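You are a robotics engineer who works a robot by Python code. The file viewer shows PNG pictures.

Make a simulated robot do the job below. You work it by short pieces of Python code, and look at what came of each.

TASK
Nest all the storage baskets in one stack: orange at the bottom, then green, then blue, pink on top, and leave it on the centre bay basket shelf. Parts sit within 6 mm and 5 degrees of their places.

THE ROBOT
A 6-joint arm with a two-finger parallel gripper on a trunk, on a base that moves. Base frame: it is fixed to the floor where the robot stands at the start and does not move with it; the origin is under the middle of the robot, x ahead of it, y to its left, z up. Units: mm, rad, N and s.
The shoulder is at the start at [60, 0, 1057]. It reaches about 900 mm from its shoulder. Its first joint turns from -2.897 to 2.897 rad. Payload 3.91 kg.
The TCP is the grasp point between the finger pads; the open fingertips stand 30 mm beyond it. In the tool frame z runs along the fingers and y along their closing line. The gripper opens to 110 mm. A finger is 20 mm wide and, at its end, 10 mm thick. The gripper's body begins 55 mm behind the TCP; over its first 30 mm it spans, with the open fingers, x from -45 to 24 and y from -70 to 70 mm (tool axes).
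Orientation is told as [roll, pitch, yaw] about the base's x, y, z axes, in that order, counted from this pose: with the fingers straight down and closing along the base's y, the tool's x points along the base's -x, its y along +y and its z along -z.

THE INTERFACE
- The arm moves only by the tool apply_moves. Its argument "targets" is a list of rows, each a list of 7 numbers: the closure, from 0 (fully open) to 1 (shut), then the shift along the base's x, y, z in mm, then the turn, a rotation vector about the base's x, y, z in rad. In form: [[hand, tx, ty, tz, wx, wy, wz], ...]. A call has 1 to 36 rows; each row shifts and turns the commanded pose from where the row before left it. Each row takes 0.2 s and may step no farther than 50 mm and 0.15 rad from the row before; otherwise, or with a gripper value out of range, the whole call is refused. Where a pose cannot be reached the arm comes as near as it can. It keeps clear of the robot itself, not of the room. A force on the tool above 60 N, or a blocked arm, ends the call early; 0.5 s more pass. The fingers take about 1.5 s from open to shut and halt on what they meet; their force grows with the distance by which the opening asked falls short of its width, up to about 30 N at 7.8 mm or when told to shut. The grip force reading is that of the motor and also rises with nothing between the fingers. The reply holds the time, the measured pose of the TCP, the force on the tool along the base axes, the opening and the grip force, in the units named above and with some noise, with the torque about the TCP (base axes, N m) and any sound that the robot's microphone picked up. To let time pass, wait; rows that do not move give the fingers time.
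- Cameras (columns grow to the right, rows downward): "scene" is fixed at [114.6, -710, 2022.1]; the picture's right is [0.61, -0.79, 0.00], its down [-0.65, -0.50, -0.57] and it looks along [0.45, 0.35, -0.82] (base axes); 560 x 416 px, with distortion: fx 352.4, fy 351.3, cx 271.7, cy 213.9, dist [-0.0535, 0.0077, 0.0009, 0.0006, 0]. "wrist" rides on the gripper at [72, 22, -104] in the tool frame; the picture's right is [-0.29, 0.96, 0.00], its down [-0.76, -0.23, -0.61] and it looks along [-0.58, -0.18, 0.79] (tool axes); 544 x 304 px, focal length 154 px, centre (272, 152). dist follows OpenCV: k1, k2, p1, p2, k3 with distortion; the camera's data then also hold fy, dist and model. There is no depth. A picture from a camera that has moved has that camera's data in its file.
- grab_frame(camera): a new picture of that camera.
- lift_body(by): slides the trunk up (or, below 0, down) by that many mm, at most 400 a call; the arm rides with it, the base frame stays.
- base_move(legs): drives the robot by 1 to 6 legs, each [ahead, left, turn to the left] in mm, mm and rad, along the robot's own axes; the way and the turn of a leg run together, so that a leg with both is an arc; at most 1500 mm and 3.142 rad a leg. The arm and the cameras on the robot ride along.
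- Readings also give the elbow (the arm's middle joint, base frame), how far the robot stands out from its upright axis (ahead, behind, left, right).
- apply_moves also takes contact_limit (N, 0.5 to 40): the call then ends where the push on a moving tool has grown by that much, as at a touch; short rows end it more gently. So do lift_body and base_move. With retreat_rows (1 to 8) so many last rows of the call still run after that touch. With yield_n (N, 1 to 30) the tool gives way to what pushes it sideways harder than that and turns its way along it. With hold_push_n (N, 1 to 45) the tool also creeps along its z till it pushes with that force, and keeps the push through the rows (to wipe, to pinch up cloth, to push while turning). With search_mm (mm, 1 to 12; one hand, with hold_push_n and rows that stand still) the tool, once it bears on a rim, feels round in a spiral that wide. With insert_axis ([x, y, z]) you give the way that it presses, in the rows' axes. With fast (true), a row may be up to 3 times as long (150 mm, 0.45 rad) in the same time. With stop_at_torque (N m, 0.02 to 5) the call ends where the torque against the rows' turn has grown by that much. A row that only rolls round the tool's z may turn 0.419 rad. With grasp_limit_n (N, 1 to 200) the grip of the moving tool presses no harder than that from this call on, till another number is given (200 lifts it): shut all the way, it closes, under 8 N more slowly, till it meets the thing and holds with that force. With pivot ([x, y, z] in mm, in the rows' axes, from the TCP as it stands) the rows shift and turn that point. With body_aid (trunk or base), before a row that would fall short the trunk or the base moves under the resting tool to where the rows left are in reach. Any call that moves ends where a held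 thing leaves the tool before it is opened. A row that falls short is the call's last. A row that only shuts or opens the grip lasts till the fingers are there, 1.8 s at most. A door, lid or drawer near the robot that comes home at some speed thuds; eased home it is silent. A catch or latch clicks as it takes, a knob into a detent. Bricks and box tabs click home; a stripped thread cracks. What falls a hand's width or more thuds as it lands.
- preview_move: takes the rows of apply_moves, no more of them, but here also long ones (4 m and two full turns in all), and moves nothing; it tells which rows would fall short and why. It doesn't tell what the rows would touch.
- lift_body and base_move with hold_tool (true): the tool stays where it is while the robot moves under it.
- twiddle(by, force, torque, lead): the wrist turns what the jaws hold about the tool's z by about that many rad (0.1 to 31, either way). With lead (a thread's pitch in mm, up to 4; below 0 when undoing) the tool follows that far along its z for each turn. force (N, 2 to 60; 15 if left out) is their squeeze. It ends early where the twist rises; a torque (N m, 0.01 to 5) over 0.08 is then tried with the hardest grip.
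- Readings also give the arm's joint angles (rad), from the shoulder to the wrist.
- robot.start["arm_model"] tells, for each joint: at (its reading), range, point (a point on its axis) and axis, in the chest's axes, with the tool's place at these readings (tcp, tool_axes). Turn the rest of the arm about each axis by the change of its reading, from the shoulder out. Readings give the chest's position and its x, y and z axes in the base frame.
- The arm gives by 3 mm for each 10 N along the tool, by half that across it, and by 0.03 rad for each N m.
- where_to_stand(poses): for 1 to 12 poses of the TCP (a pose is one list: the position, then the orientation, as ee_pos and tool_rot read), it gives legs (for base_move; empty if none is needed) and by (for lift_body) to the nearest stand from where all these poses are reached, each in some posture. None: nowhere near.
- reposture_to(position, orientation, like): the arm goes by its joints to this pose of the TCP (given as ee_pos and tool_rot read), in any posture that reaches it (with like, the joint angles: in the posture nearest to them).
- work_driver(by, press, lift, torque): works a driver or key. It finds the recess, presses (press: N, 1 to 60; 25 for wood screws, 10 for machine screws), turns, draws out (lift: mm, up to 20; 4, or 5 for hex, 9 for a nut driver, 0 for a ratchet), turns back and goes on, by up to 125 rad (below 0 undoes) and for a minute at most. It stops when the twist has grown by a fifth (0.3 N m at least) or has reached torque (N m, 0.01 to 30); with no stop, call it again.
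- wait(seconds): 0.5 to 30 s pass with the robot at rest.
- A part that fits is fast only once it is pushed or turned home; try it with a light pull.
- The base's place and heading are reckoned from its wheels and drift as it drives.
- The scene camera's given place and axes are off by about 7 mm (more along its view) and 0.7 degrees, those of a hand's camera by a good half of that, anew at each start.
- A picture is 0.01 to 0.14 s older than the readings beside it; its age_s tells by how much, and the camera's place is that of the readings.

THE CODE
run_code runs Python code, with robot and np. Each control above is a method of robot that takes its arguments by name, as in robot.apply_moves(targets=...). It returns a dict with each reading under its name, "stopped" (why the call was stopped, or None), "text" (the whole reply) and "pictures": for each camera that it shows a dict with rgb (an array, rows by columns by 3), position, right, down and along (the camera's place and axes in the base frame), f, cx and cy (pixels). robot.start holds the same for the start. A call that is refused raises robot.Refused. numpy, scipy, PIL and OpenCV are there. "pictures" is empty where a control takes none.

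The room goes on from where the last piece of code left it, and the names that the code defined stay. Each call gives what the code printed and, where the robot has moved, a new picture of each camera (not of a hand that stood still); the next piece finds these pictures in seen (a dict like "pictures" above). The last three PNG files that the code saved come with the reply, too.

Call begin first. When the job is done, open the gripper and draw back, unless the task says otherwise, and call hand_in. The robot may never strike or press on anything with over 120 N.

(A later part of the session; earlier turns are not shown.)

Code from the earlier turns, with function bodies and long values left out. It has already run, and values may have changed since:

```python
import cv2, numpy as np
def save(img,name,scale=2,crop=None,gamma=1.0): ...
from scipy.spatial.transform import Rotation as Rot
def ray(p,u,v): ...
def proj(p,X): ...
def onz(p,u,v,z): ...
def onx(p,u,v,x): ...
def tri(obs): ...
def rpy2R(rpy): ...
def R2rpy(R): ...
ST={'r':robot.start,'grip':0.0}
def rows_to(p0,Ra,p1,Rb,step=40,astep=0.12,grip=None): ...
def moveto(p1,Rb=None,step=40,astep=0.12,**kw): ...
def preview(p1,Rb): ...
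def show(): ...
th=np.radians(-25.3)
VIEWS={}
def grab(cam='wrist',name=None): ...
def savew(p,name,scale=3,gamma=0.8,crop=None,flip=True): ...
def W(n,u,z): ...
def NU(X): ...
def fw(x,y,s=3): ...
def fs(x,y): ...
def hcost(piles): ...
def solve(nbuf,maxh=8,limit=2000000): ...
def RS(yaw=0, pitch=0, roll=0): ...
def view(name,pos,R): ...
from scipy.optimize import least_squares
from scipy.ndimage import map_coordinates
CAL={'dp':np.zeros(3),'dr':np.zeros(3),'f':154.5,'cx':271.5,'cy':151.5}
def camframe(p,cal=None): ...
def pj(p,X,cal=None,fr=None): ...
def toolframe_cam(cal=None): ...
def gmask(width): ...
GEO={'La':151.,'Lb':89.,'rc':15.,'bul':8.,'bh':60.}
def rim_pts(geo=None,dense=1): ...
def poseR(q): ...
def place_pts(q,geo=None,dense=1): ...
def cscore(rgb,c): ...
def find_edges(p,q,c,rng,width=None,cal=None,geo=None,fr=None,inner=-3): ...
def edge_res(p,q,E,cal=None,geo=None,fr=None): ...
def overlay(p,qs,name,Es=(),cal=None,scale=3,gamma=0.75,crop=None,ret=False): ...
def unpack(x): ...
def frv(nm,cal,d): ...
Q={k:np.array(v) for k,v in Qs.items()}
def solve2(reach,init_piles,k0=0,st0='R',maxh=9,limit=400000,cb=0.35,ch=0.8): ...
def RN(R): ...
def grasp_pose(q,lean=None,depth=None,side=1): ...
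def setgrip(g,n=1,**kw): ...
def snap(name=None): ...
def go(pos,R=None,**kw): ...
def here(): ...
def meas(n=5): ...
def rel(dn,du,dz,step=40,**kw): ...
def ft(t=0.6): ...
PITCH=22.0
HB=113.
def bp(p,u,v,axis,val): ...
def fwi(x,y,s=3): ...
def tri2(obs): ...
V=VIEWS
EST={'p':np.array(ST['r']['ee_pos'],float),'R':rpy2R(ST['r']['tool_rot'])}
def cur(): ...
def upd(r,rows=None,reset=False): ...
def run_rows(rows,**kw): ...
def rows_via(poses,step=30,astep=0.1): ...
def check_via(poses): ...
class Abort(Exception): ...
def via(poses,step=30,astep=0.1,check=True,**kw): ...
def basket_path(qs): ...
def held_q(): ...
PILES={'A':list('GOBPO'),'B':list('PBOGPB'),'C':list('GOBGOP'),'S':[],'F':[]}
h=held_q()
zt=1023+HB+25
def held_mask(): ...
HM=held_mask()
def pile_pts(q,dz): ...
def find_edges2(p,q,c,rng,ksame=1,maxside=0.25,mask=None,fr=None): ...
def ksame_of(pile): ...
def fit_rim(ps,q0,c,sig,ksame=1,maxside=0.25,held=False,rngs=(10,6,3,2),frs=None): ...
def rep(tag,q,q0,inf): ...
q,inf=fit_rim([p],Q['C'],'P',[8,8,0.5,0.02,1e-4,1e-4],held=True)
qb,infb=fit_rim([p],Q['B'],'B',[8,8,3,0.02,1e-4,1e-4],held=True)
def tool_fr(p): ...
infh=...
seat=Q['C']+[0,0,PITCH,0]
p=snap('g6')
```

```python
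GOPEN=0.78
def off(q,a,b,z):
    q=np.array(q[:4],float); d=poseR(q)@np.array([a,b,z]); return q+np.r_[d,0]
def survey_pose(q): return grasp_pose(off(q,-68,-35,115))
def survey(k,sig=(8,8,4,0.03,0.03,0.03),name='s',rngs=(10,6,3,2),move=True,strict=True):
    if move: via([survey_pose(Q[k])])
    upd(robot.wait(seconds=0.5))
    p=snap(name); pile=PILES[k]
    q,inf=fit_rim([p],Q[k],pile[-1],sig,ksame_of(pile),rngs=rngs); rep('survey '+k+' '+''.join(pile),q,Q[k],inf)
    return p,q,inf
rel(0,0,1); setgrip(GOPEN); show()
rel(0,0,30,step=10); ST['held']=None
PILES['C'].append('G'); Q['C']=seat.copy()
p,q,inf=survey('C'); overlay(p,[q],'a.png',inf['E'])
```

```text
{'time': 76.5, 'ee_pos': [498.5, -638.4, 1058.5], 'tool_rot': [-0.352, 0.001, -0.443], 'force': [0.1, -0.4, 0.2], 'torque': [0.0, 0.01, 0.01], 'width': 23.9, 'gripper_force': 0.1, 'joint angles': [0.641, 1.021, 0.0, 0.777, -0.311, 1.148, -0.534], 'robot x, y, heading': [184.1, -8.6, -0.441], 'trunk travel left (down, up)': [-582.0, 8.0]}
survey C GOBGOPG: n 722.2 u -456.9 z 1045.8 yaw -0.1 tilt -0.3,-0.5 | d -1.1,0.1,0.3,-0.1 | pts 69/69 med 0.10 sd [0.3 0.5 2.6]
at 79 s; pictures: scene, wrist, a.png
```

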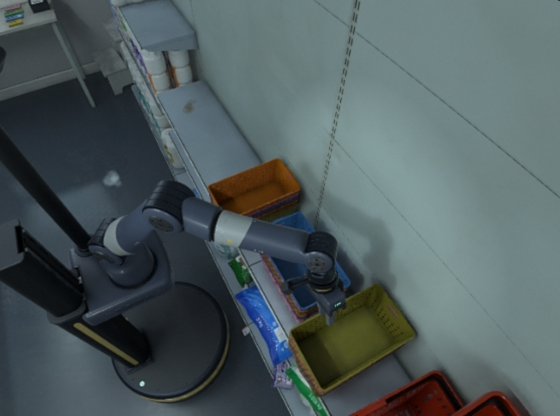

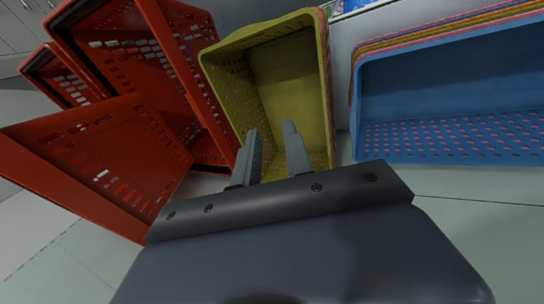

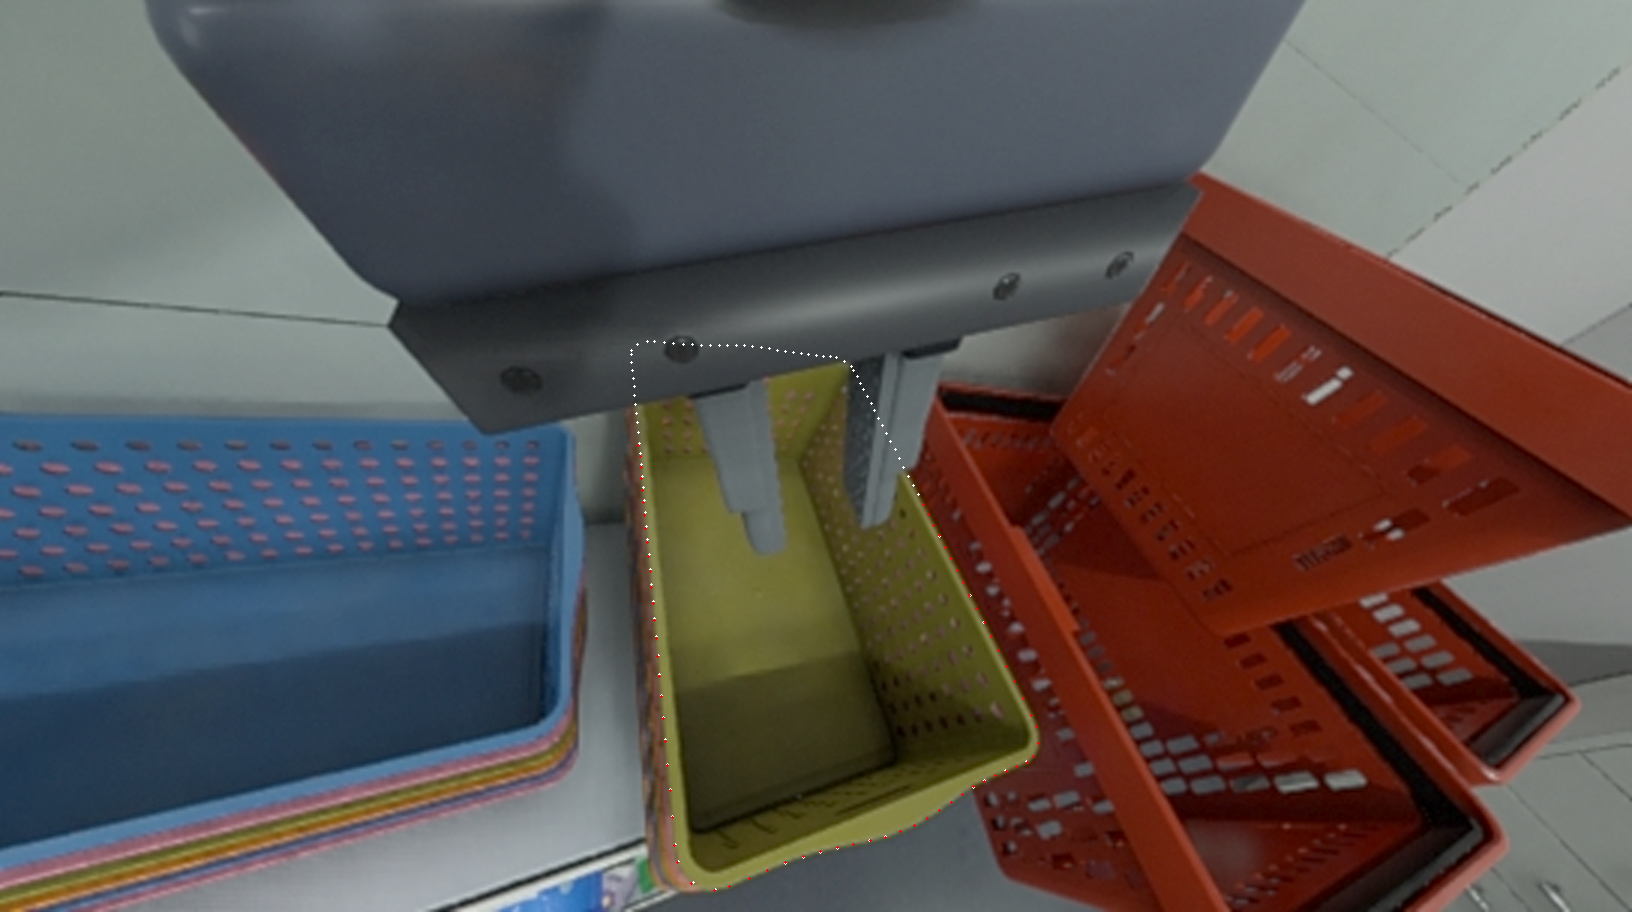

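```python
ZS=801.; 
Q['S']=np.array([735,570,ZS+HB-PITCH,np.pi/2]); Q['F']=np.array([735,930,ZS+HB-PITCH,np.pi/2])
STN={'R':np.array([170.,70,0,0]),'L':np.array([170.,600,0,0])}; ST['at']='R'
def base_pose():
    x,y,h=ST['r']['robot x, y, heading']; b=NU([x,y,0]); return np.array([b[0],b[1],0,h-th])
def drive(name):
    b=base_pose(); t=STN[name]; d=poseR(b).T@(t[:3]-b[:3]); turn=t[3]-b[3]
    legs=[[float(d[0]),float(d[1]),0.]]
    if abs(turn)>0.012: legs.append([0.,0.,float(turn)])
    r=upd(robot.base_move(legs=legs),reset=True); ST['at']=name
    if r.get('stopped'): raise Abort(r['stopped'])
    r=upd(robot.wait(seconds=0.6),reset=True)
    print('base',np.round(base_pose(),3),'target',np.round(t,3))
def apply_drift(k,q,g=0.6):
    c=Q[k].copy(); dy=(q[3]-c[3])*g; Rz=poseR([0,0,0,dy])[:2,:2]
    for D_ in (Q,STN):
        for kk in D_:
            v=D_[kk]; v[:2]=q[:2]+Rz@(v[:2]-c[:2]); v[3]+=dy
    Q[k][3]=q[3]
pos,R_=survey_pose(Q['A']); 
via([(np.array([pos[0],pos[1]-530,1180]),R_)])
drive('L')
p,q,inf=survey('A',sig=(15,15,4,0.03,0.01,0.01),rngs=(14,8,4,2)); overlay(p,[q],'a.png',inf['E'])
```

```text
base [162.736 609.73    0.      0.001] target [170. 600.   0.   0.]
survey A GOBPO: n 721.4 u 173.6 z 1002.7 yaw 0.2 tilt -0.0,-0.4 | d -2.2,9.1,1.2,-0.1 | pts 68/68 med 0.21 sd [0.2 0.4 1.5]
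at 86 s; pictures: scene, wrist, a.png
```

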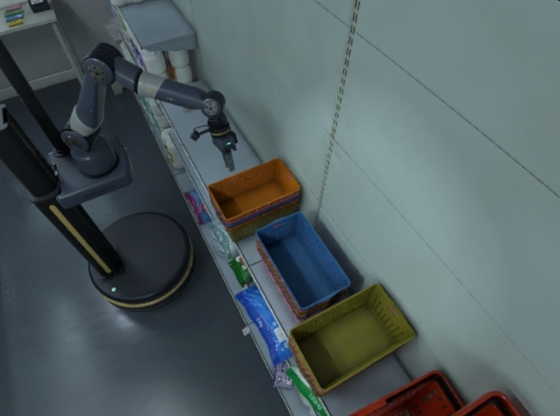

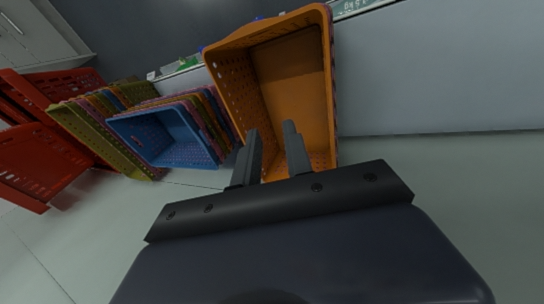

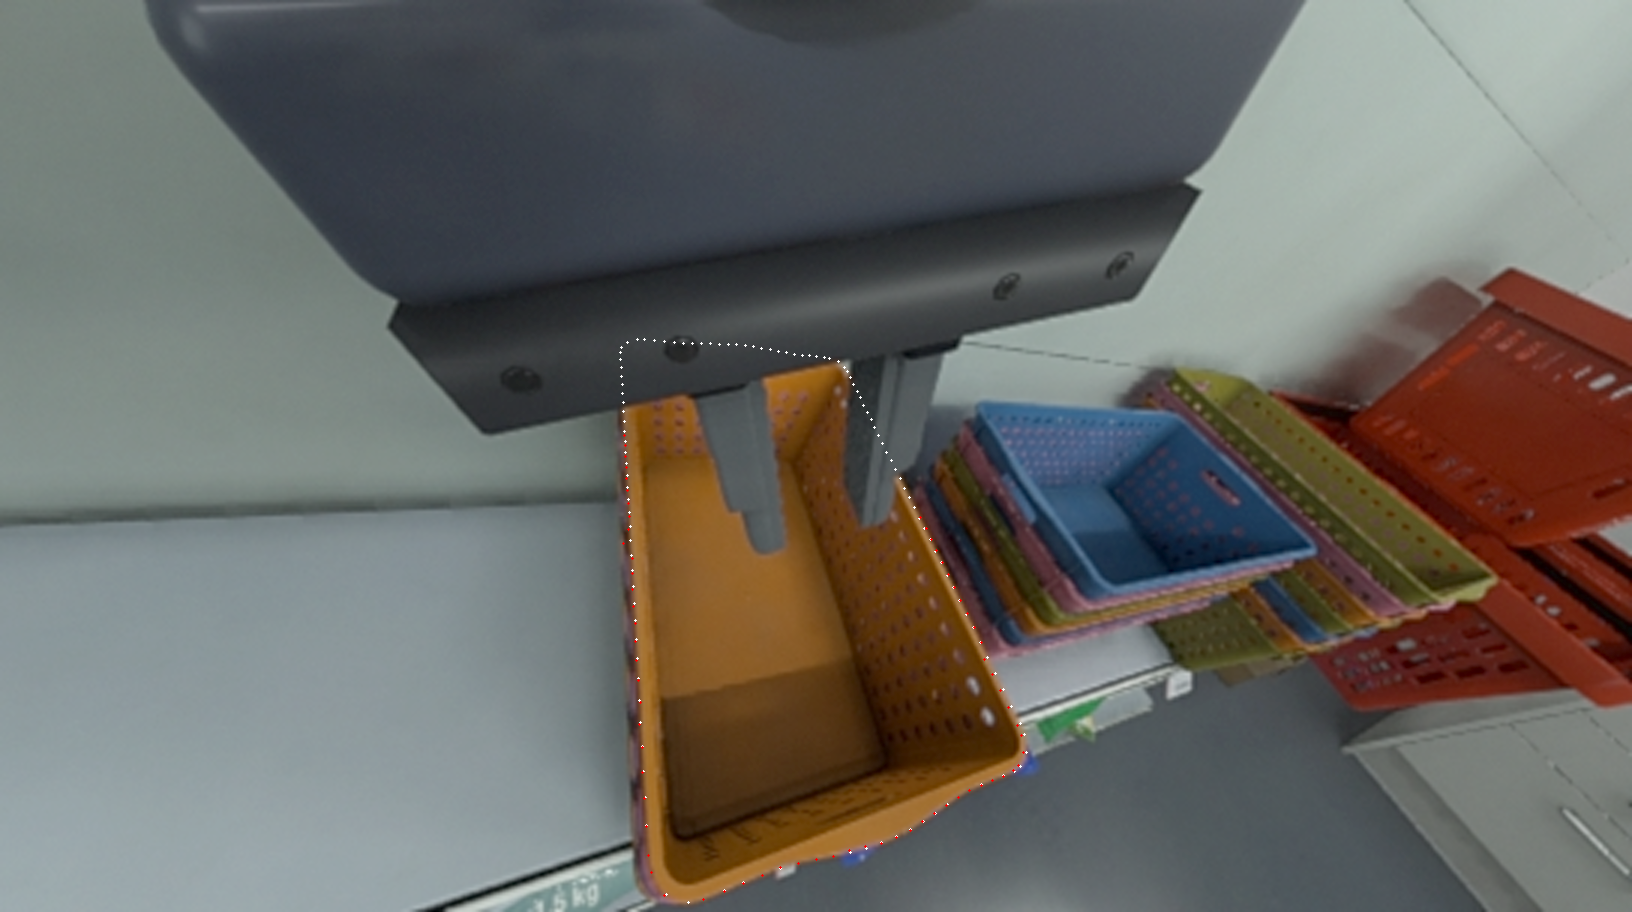

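```python
apply_drift('A',q)
via([(np.array([600,850,1200.]),RS(0,-0.1))]); p1=snap('l1'); savew(p1,'a.png')
via([(np.array([560,900,1250.]),RS(0.7,-0.8))]); p2=snap('l2'); savew(p2,'b.png')
overlay(p1,[Q['S']+[0,0,22,0],Q['F']+[0,0,22,0]],'a.png')
```

```text
at 93 s; pictures: scene, wrist, b.png, a.png
```

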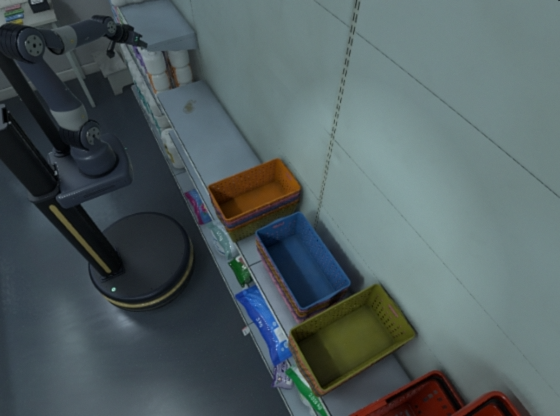

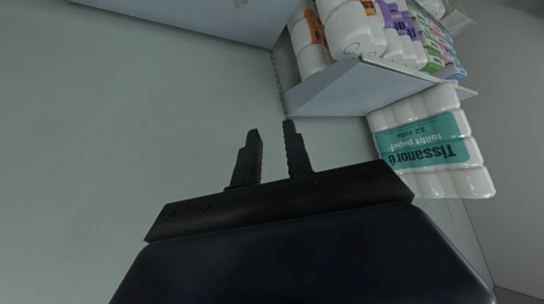

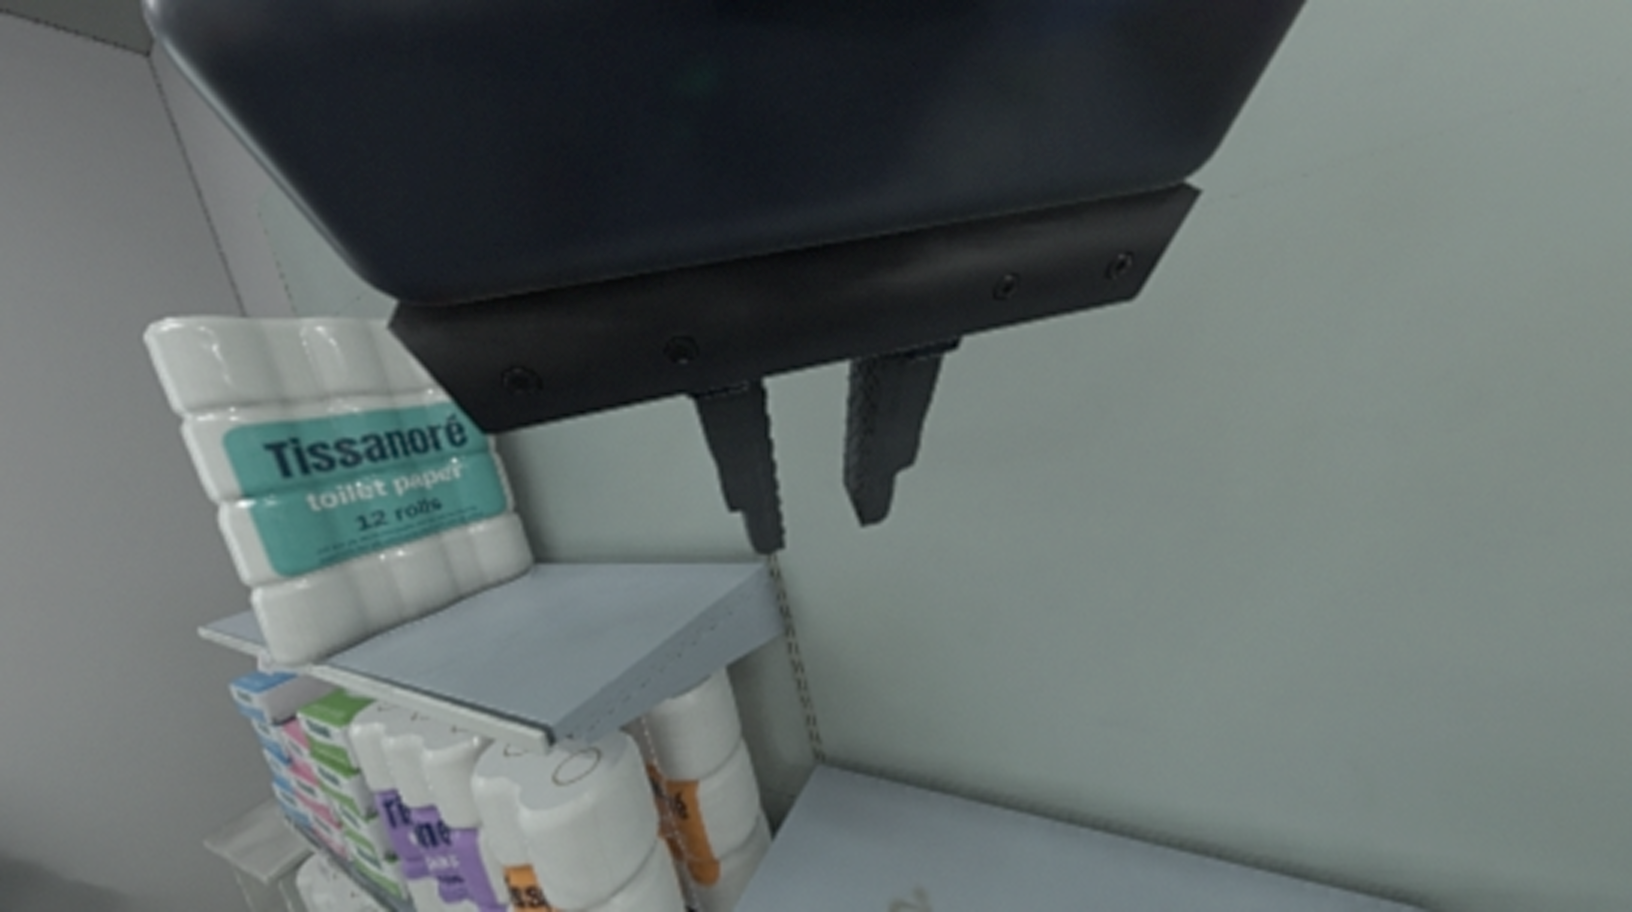

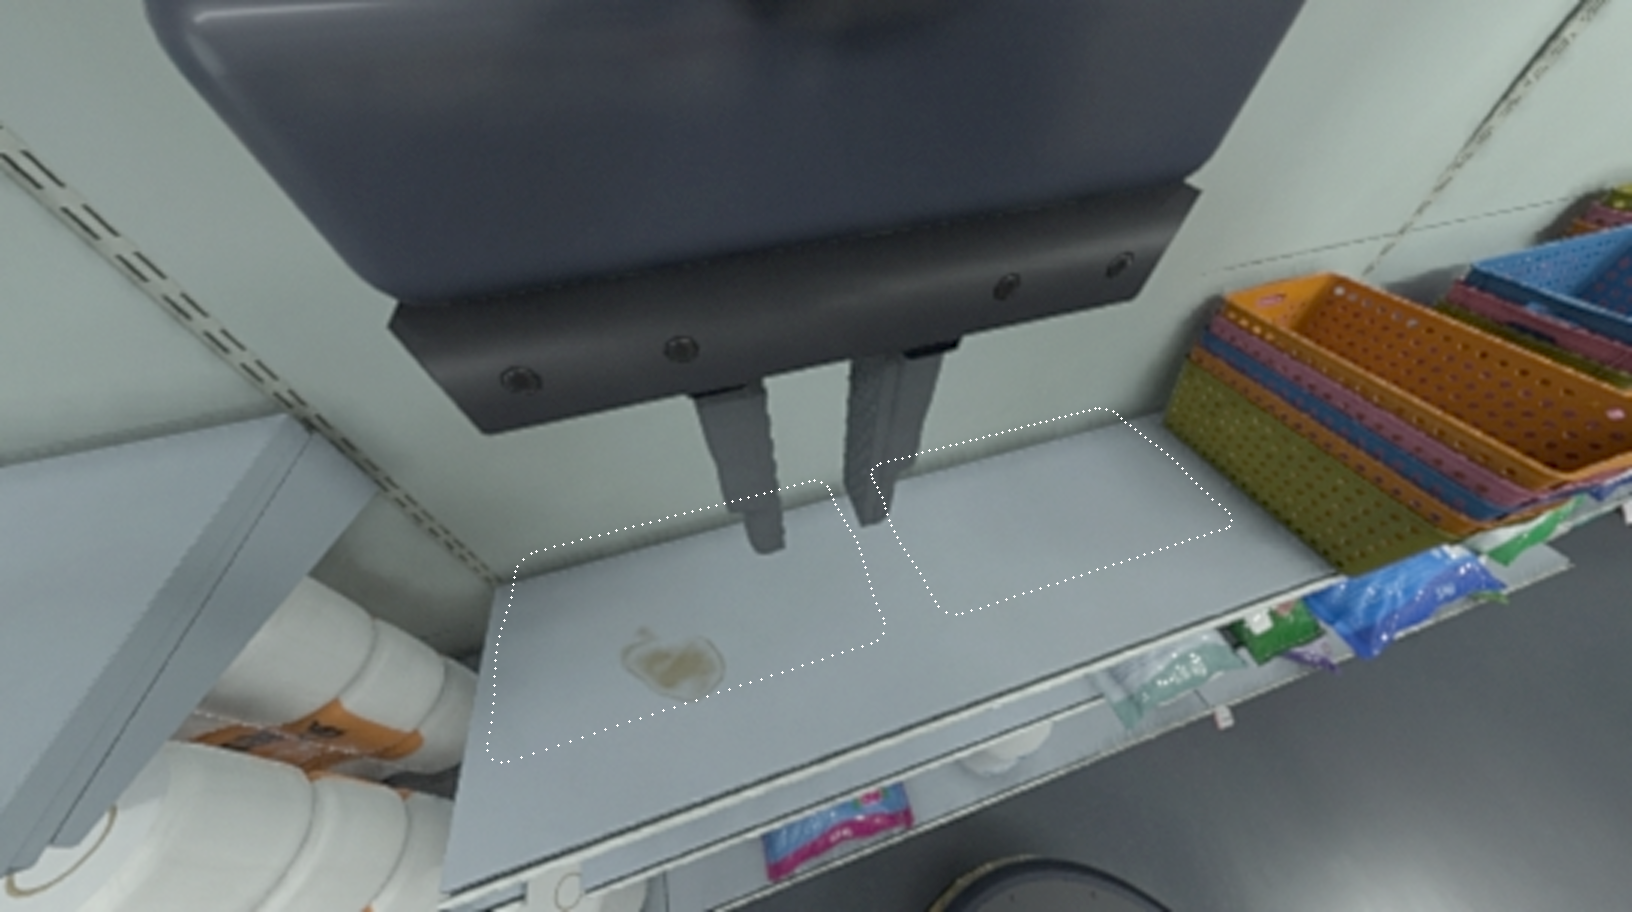

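```python
Z1=913.5
def ztop(h): return Z1+PITCH*(h-1)
def setz():
    for k in PILES: Q[k][2]=ztop(len(PILES[k]))
setz()
def rect(q,m=0):
    R=poseR(q[:4])[:2,:2]; a=GEO['La']+GEO['bul']+m; b=GEO['Lb']+m
    return np.array([[a,b],[a,-b],[-a,-b],[-a,b]])@R.T+q[:2]
def overlap(r1,r2):
    for r in (r1,r2):
        for i in range(2):
            e=r[i+1]-r[i]; ax=np.array([-e[1],e[0]])
            p1=r1@ax; p2=r2@ax
            if p1.max()<p2.min() or p2.max()<p1.min(): return False
    return True
def path_clear(qs,held=True):
    wall=Q['A'][0]+163
    for a,b in zip(qs[:-1],qs[1:]):
        for t in np.linspace(0,1,25):
            q=np.array(a[:4])*(1-t)+np.array(b[:4])*t; r=rect(q)
            if r[:,0].max()>wall: raise Abort(f'wall {q}')
            if r[:,1].min()<Q['C'][1]-115 or r[:,1].max()>Q['F'][1]+200: raise Abort(f'side {q}')
            for k in PILES:
                if PILES[k] and q[2]-HB<Q[k][2]+10 and overlap(r,rect(Q[k],12)): raise Abort(f'path meets {k} at {q}')
def alongn(k): return k in 'AC'
def hop(pos,R):
    # empty hand: go over all piles on the way
    p0=here(); lo,hi=sorted([p0[1],pos[1]]); R0_=cur()[1]
    zs=[Q[k][2] for k in PILES if PILES[k] and rect(Q[k])[:,1].max()+130>lo and rect(Q[k])[:,1].min()-130<hi]
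    z=max(zs+[0])+85; poses=[]
    if p0[2]<z-1: poses.append((np.array([p0[0],p0[1],z]),R0_))
    if pos[2]<z-1:
        if p0[2]>z+30 and PILES['F'] and p0[1]>Q['F'][1]-300: pass
        poses.append((np.array([pos[0],pos[1],z]),R))
    poses.append((pos,R)); via(poses,step=35)
def leaveF():
    # from above F: go right at height before sinking
    p0=here()
    if p0[1]>Q['F'][1]-300 and len(PILES['F'])>3:
        via([(np.array([p0[0]-20,Q['F'][1]-340,p0[2]]),cur()[1])],step=35)
        return True
def look(k,drift=False,tol=6,save=None):
    pos,R=survey_pose(Q[k])
    if np.linalg.norm(here()-pos)>5:
        if k!='F': leaveF()
        hop(pos,R)
    if drift: p,q,inf=survey(k,sig=(15,15,2,0.03,0.005,0.005),rngs=(14,8,4,2),move=False)
    else: p,q,inf=survey(k,sig=(8,8,4,0.03,0.02,0.02),move=False)
    ST['last']=(p,q,inf)
    if save: overlay(p,[q],save,inf['E'],scale=2)
    d=q[:4]-Q[k]
    if inf['n']<40 or inf['n']<0.7*inf['vis'] or inf['med']>0.45 or abs(d[2])>4.5 or np.abs(q[4:]).max()>0.035 or np.hypot(d[0],d[1])>(22 if drift else tol):
        overlay(p,[q],'bad.png',inf['E']); raise Abort('survey off')
    q2,inf2=fit_rim([p],np.r_[q[:2],Q[k][2],q[3]],PILES[k][-1],(8,8,0.7,0.03,0.003,0.003),ksame_of(PILES[k]),rngs=(3,2))
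    if drift: apply_drift(k,q2)
    else:
        Q[k][[0,1,3]]+=0.7*(q2[[0,1,3]]-Q[k][[0,1,3]])
def check_held(c,tag='held',p=None):
    p=p or snap('h')
    qh,infh=fit_rim([p],np.zeros(4),c,[4,0.5,1,0.01,0.05,0.03],maxside=0.0,frs=[tool_fr(p)],rngs=(8,4,2))
    print(f"{tag}: a {qh[0]:.1f} tilt {np.degrees(qh[4]):.1f},{np.degrees(qh[5]):.1f} pts {infh['n']}/{infh['vis']} width {ST['r']['width']}")
    return qh,infh,p
def pick(k):
    c=PILES[k][-1]; q=Q[k].copy()
    if abs(ST['grip']-GOPEN)>1e-6: setgrip(GOPEN)
    via([grasp_pose(off(q,0,0,45))],step=25)
    via([grasp_pose(q)],step=10,contact_limit=3,check=False)
    setgrip(0.88); r=setgrip(1.0,2)
    if not 3.3<r['width']<6.5: raise Abort(f"width {r['width']}")
    rel(0,0,20,step=5)
    PILES[k].pop(); setz(); ST['held']=c
    f,t=ft(0.6); tq=poseR(q).T@t
    print(f'pick {c} from {k}: F {np.round(f,1)} T {np.round(tq,2)}')
    if tq[0]>0.26 or f[2]<-3.6: raise Abort('too heavy')
    back=-6 if alongn(k) else 0
    hz=(HB-PITCH+15) if PILES[k] else 40
    via([grasp_pose(q+[back*0.3,0,45 if PILES[k] else 30,0]),grasp_pose(q+[back,0,hz,0])],step=15,check=False)
    qh,infh,p=check_held(c)
    if np.abs(qh[4:]).max()>0.04 or infh['n']<12: overlay(p,[],'bad.png',infh['E']); raise Abort('held off')
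    ST['qh']=qh
look('A'); pick('A')
```

```text
survey A GOBPO: n 721.5 u 173.6 z 1003.6 yaw 0.3 tilt -0.3,-1.0 | d 0.1,0.0,2.1,0.1 | pts 69/68 med 0.15 sd [0.3 0.5 2.1]
pick O from A: F [ 0.7  0.2 -2.1] T [0.1  0.02 0.01]
held: a 1.3 tilt 0.5,0.4 pts 28/31 width 5.1
at 108 s; pictures: scene, wrist
```

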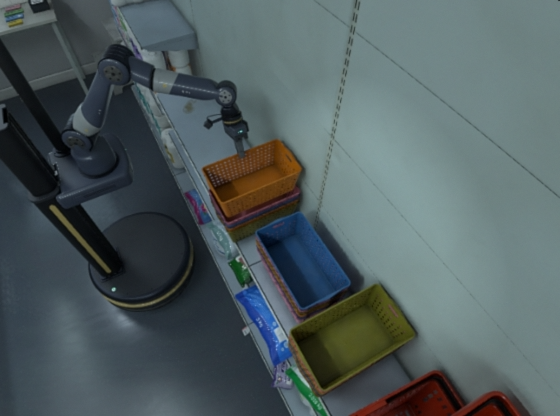

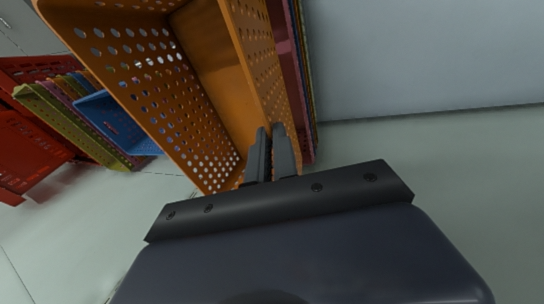

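```python
def above(k):
    q=Q[k].copy(); q[2]=(Q[k][2]+HB+22) if PILES[k] else Z1+45
    if alongn(k): q[0]-=9
    return q
def plan_carry(goalq,skipF=True):
    h=held_q(); g=np.array(goalq,float); nt=Q['A'][0]-50
    lo,hi=sorted([h[1],g[1]])
    zs=[Q[k][2] for k in PILES if PILES[k] and k!='F' and rect(Q[k])[:,1].max()+195>lo and rect(Q[k])[:,1].min()-195<hi]
    zc=max([z+HB+20 for z in zs]+[Z1+40])
    rot=abs(g[3]-h[3])>0.3; toF=g[1]>Q['S'][1]+100
    qs=[h]
    def add(n,u,z,y):
        q=np.array([n,u,z,y])
        if np.abs((q-qs[-1])*[1,1,1,100]).max()>1: qs.append(q)
    z0=max(zc,h[2])
    pull=rot or h[3]<0.5
    if z0>h[2]+1: add(h[0]-(10 if h[3]<0.5 else 0),h[1],z0,h[3])
    sg=np.sign(g[1]-h[1])
    if pull: add(nt,h[1]+(sg*70 if abs(g[1]-h[1])>200 and not (h[3]>0.5 and h[1]>Q['S'][1]-50 and sg>0) else 0),z0,h[3])
    if toF:
        um=Q['S'][1]-15; zF=max(g[2],z0)
        if rot: add(nt,max(um,qs[-1][1]),min(zF,z0+120),g[3])
        if zF>qs[-1][2]+1: add((qs[-1][0]+g[0])/2,max(um,qs[-1][1]),zF,g[3])
        add(g[0],g[1],zF,g[3])
    else:
        z1=max(g[2],z0)
        if rot or g[3]<0.5: add(nt,g[1]-sg*(70 if g[3]<0.5 or g[1]<Q['B'][1]+50 else 15),z1,g[3])
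        add(g[0],g[1],z1,g[3])
    add(*g)
    return qs
def carry(goalq):
    qs=plan_carry(goalq); path_clear(qs)
    via(basket_path(qs),step=30,astep=0.08)
print(np.round(plan_carry(above('F')),1))
carry(above('F'))
check_held('O')
seat=Q['F']+[0,0,PITCH,0]
via([grasp_pose(seat+[0,0,7,0])],step=10,contact_limit=2.5,check=False)
for i in range(8):
    f=ft(0.8); print(np.round(held_q()-seat,1),f)
    if f[0][2]>0.5: break
    rel(0,0,-1.5)
p=snap('g6'); overlay(p,[seat],'a.png',scale=2)
```

```text
[[ 715.9  173.3 1107.8    0. ]
 [ 705.9  173.3 1156.5    0. ]
 [ 671.5  243.3 1156.5    0. ]
 [ 671.5  564.1 1156.5    1.6]
 [ 733.6  939.1 1156.5    1.6]
 [ 733.6  939.1  958.5    1.6]]
held: a 0.0 tilt 0.9,-0.0 pts 31/31 width 5.1
[ 0.2 -0.3  6.9  0. ] (array([-0.314, -0.038, -1.   ]), array([ 0.038,  0.107, -0.03 ]))
[ 0.7 -0.3  5.7  0. ] (array([-0.324, -0.485, -1.5  ]), array([-0.046,  0.144,  0.   ]))
[ 0.2 -0.3  3.7  0. ] (array([-0.723, -0.342, -1.4  ]), array([-0.042,  0.113, -0.01 ]))
[ 0.6 -0.1  2.2  0. ] (array([-0.148, -0.623, -0.8  ]), array([-0.043,  0.068, -0.01 ]))
[ 0.9 -0.   1.3  0. ] (array([ 0.123, -0.495,  1.2  ]), array([-0.053,  0.019, -0.04 ]))
at 127 s; pictures: scene, wrist, a.png
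```

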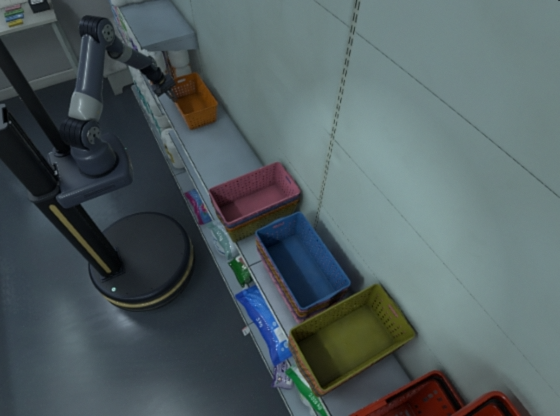

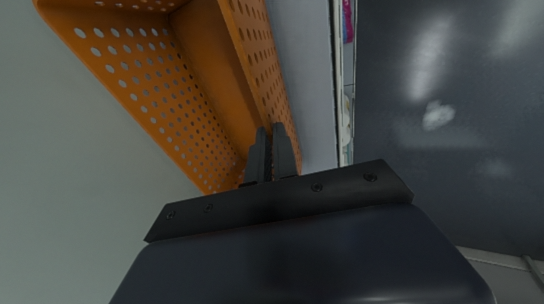

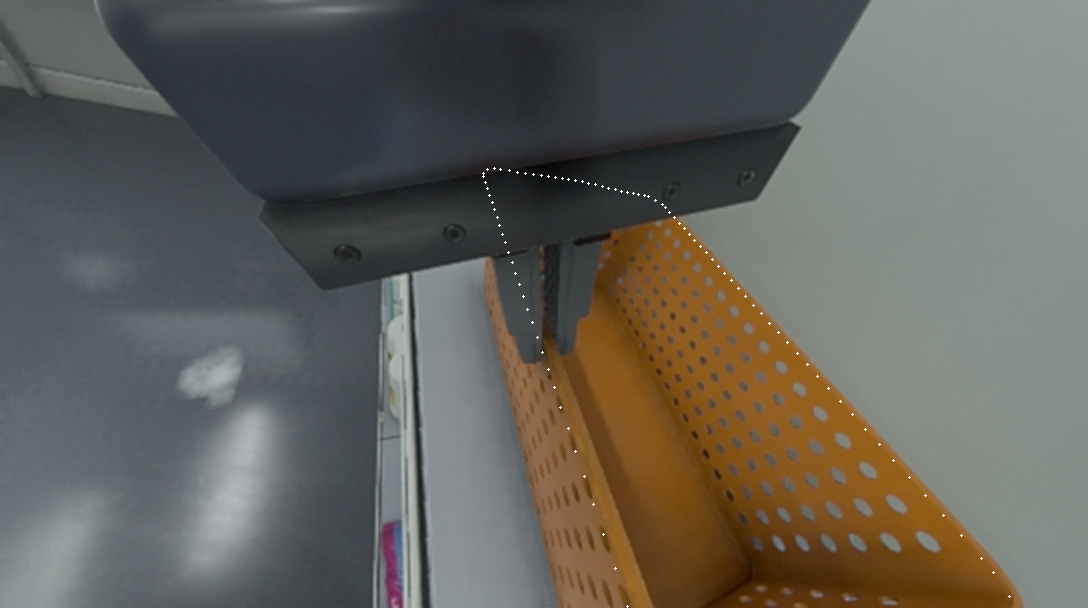

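```python
Z1=914.3
def back_off(q,d):
    pos,R=grasp_pose(q); return pos-d*RN(R)[:,2],R
def release(k):
    c=ST['held']; setgrip(GOPEN)
    if ST['r']['width']<20: setgrip(GOPEN)
    z=RN(cur()[1])[:,2]; rel(*(-40*z),step=12)
    PILES[k].append(c); setz(); ST['held']=None
def pick(k):
    c=PILES[k][-1]; q=Q[k].copy()
    if abs(ST['grip']-GOPEN)>1e-6: setgrip(GOPEN)
    via([back_off(q,45)],step=25)
    via([grasp_pose(q)],step=10,contact_limit=3,check=False)
    setgrip(0.88); r=setgrip(1.0,2)
    if not 3.3<r['width']<6.5: raise Abort(f"width {r['width']}")
    rel(0,0,20,step=5)
    PILES[k].pop(); setz(); ST['held']=c
    f,t=ft(0.6); tq=poseR(q).T@t
    print(f'pick {c} from {k}: F {np.round(f,1)} T {np.round(tq,2)}')
    if tq[0]>0.26 or f[2]<-3.6: raise Abort('too heavy')
    back=-6 if alongn(k) else 0
    hz=(HB-PITCH+15) if PILES[k] else 45
    via([grasp_pose(q+[back*0.3,0,45 if PILES[k] else 30,0]),grasp_pose(q+[back,0,hz,0])],step=15,check=False)
    qh,infh,p=check_held(c)
    if np.abs(qh[4:]).max()>0.04 or infh['n']<12: overlay(p,[],'bad.png',infh['E']); raise Abort('held off')
    ST['qh']=qh
def aim(k,tol=5):
    upd(robot.wait(seconds=0.5))
    qh,infh,p=check_held(ST['held'])
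    if np.abs(qh[4:]).max()>0.04 or infh['n']<12: overlay(p,[],'bad.png',infh['E']); raise Abort('held off')
    if PILES[k]:
        q,inf=fit_rim([p],Q[k],PILES[k][-1],[2,2,0.3,0.01,1e-4,1e-4],ksame_of(PILES[k]),held=True,rngs=(6,3,2)); rep('aim '+k,q,Q[k],inf)
        ST['last']=(p,q,inf)
        d=q[:4]-Q[k]
        if np.hypot(d[0],d[1])>tol or abs(d[3])>0.025: overlay(p,[q],'bad.png',inf['E']); raise Abort('aim off')
        if inf['n']>=15 and inf['med']<0.4: Q[k][[0,1,3]]+=0.4*d[[0,1,3]]
def lower(k):
    seat=Q[k]+[0,0,PITCH,0]; back=-8 if alongn(k) else 0
    if PILES[k]: poses=[grasp_pose(seat+[back,0,100,0]),grasp_pose(seat+[back/4,0,30,0]),grasp_pose(seat+[0,0,8,0])]
    else: poses=[grasp_pose(seat+[0,0,8,0])]
    via(poses,step=10,contact_limit=2.5)
    r=run_rows(rows_via([grasp_pose(seat+[0,0,1.2,0])],step=1.5),contact_limit=2.5)
    f,t=ft(0.5); dz=(held_q()-seat)[2]
    print(f'lowered on {k}: dz {dz:.1f} F {np.round(f,1)} T {np.round(poseR(seat).T@t,2)}')
    if dz>4.5 or np.abs(f).max()>6: raise Abort('not seated')
    release(k)
def place(k,save=None):
    carry(above(k)); aim(k); lower(k); look(k,save=save)
def mv(c,a,b,drift=False,save=None):
    assert PILES[a][-1]==c,(PILES,a,c)
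    look(a,drift=drift); pick(a); place(b,save)
    print({k:''.join(v) for k,v in PILES.items()})
release('F'); look('F',save='a.png')
mv('P','A','S',save='b.png')
```

```text
survey F O: n 733.3 u 940.3 z 914.0 yaw 90.0 tilt -0.0,-0.0 | d -0.3,1.2,-0.3,0.1 | pts 69/69 med 0.06 sd [0.5 0.2 2.1]
survey A GOBP: n 722.1 u 175.2 z 979.1 yaw 0.1 tilt 0.2,-0.1 | d 0.6,1.7,-1.2,-0.2 | pts 56/69 med 0.21 sd [0.2 0.5 2.7]
pick P from A: F [-0.   0.8 -1.2] T [ 0.12  0.01 -0.01]
held: a 2.3 tilt -0.1,0.1 pts 31/31 width 5.3
held: a 0.7 tilt 0.3,-0.2 pts 31/31 width 5.3
STOPPED: stopped in row 5: the force on the tool changed by as much as was asked; the commanded pose now lies on the row's line, as far along as the tool got
pose reset [-0.412  0.664  0.609] [-0.004 -0.     0.004]
lowered on S: dz 2.0 F [-0.3  0.9  1.1] T [0.09 0.24 0.02]
survey S P: n 732.8 u 581.0 z 915.6 yaw 90.2 tilt -0.2,-0.2 | d -0.4,1.9,1.3,0.2 | pts 69/70 med 0.09 sd [0.5 0.2 2.1]
{'A': 'GOB', 'B': 'PBOGPB', 'C': 'GOBGOPG', 'S': 'P', 'F': 'O'}
at 164 s; pictures: scene, wrist, a.png, b.png
```

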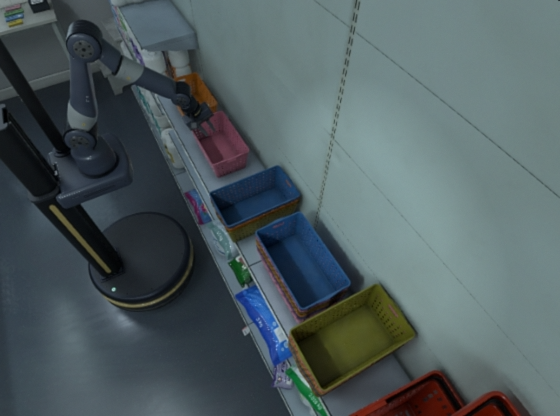

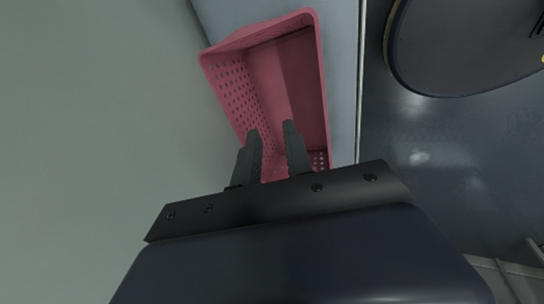

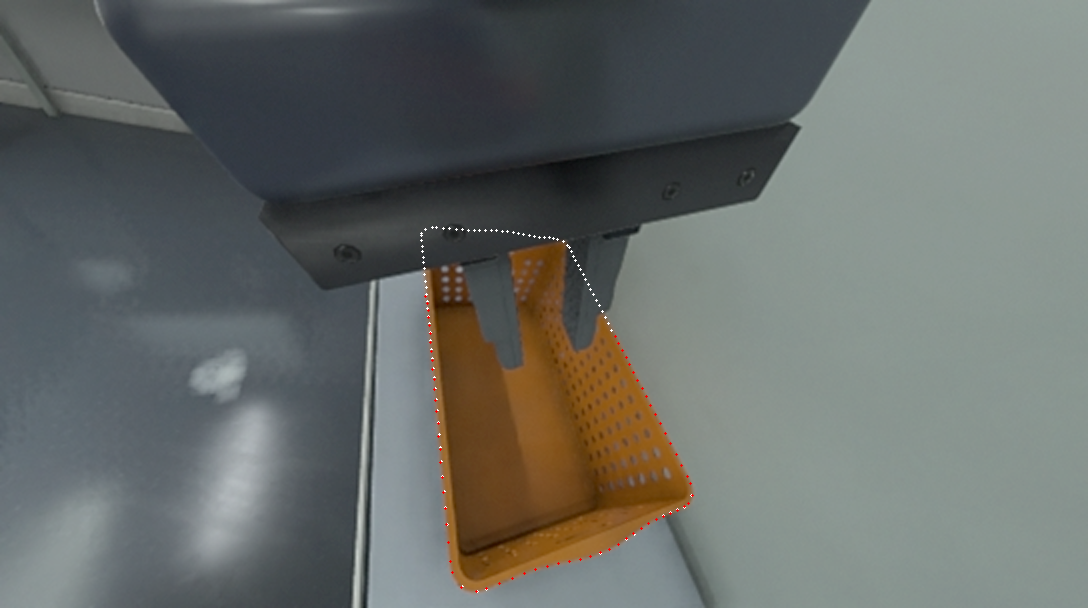

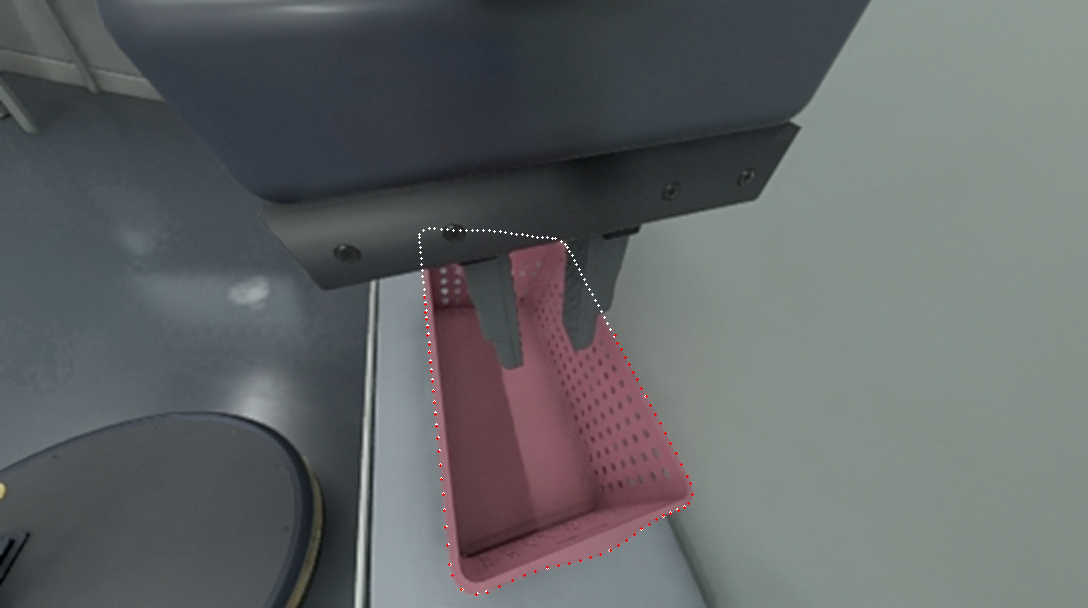

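```python
mv('B','A','S',save='a.png')
mv('O','A','F',save='b.png')
```

```text
survey A GOB: n 721.3 u 174.2 z 958.3 yaw -0.0 tilt -0.1,-0.1 | d -0.7,-0.6,-0.0,-0.2 | pts 65/69 med 0.23 sd [0.3 0.5 2.1]
pick B from A: F [ 1.2 -0.3 -2.2] T [ 0.09 -0.    0.  ]
held: a 0.5 tilt -0.1,-0.4 pts 16/31 width 5.3
held: a 0.1 tilt -0.7,-0.1 pts 31/31 width 5.3
aim S: n 733.0 u 580.4 z 914.3 yaw 90.1 tilt -0.0,0.0 | d 0.0,-0.0,-0.0,-0.0 | pts 1/1 med 0.01 sd [1.6 2.  0.3]
lowered on S: dz 0.8 F [ 0.4 -0.5 -1. ] T [ 0.12  0.08 -0.01]
survey S PB: n 731.0 u 581.8 z 937.2 yaw 90.3 tilt -0.1,-0.1 | d -2.0,1.4,0.9,0.2 | pts 69/70 med 0.11 sd [0.5 0.2 2.1]
{'A': 'GO', 'B': 'PBOGPB', 'C': 'GOBGOPG', 'S': 'PB', 'F': 'O'}
survey A GO: n 721.4 u 174.2 z 938.9 yaw 0.3 tilt -0.3,-1.5 | d -0.1,-0.2,2.6,0.4 | pts 69/68 med 0.21 sd [0.3 0.5 2.1]
pick O from A: F [ 0.1  0.6 -1.2] T [ 0.15 -0.03  0.02]
held: a 2.1 tilt -1.6,0.3 pts 31/31 width 5.2
held: a 0.3 tilt -1.5,0.1 pts 31/31 width 5.2
aim F: n 729.5 u 939.9 z 914.3 yaw 89.4 tilt -0.0,-0.0 | d -3.9,-0.1,-0.0,-0.5 | pts 29/29 med 0.41 sd [0.4 2.  0.3]
lowered on F: dz 1.4 F [-0.4 -0.5 -1.7] T [ 0.11 -0.   -0.01]
survey F OO: n 734.1 u 941.4 z 935.4 yaw 89.8 tilt 0.1,-0.0 | d 0.7,1.4,-0.9,-0.1 | pts 71/71 med 0.07 sd [0.4 0.2 1.8]
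{'A': 'G', 'B': 'PBOGPB', 'C': 'GOBGOPG', 'S': 'PB', 'F': 'OO'}
at 232 s; pictures: scene, wrist, a.png, b.png
```

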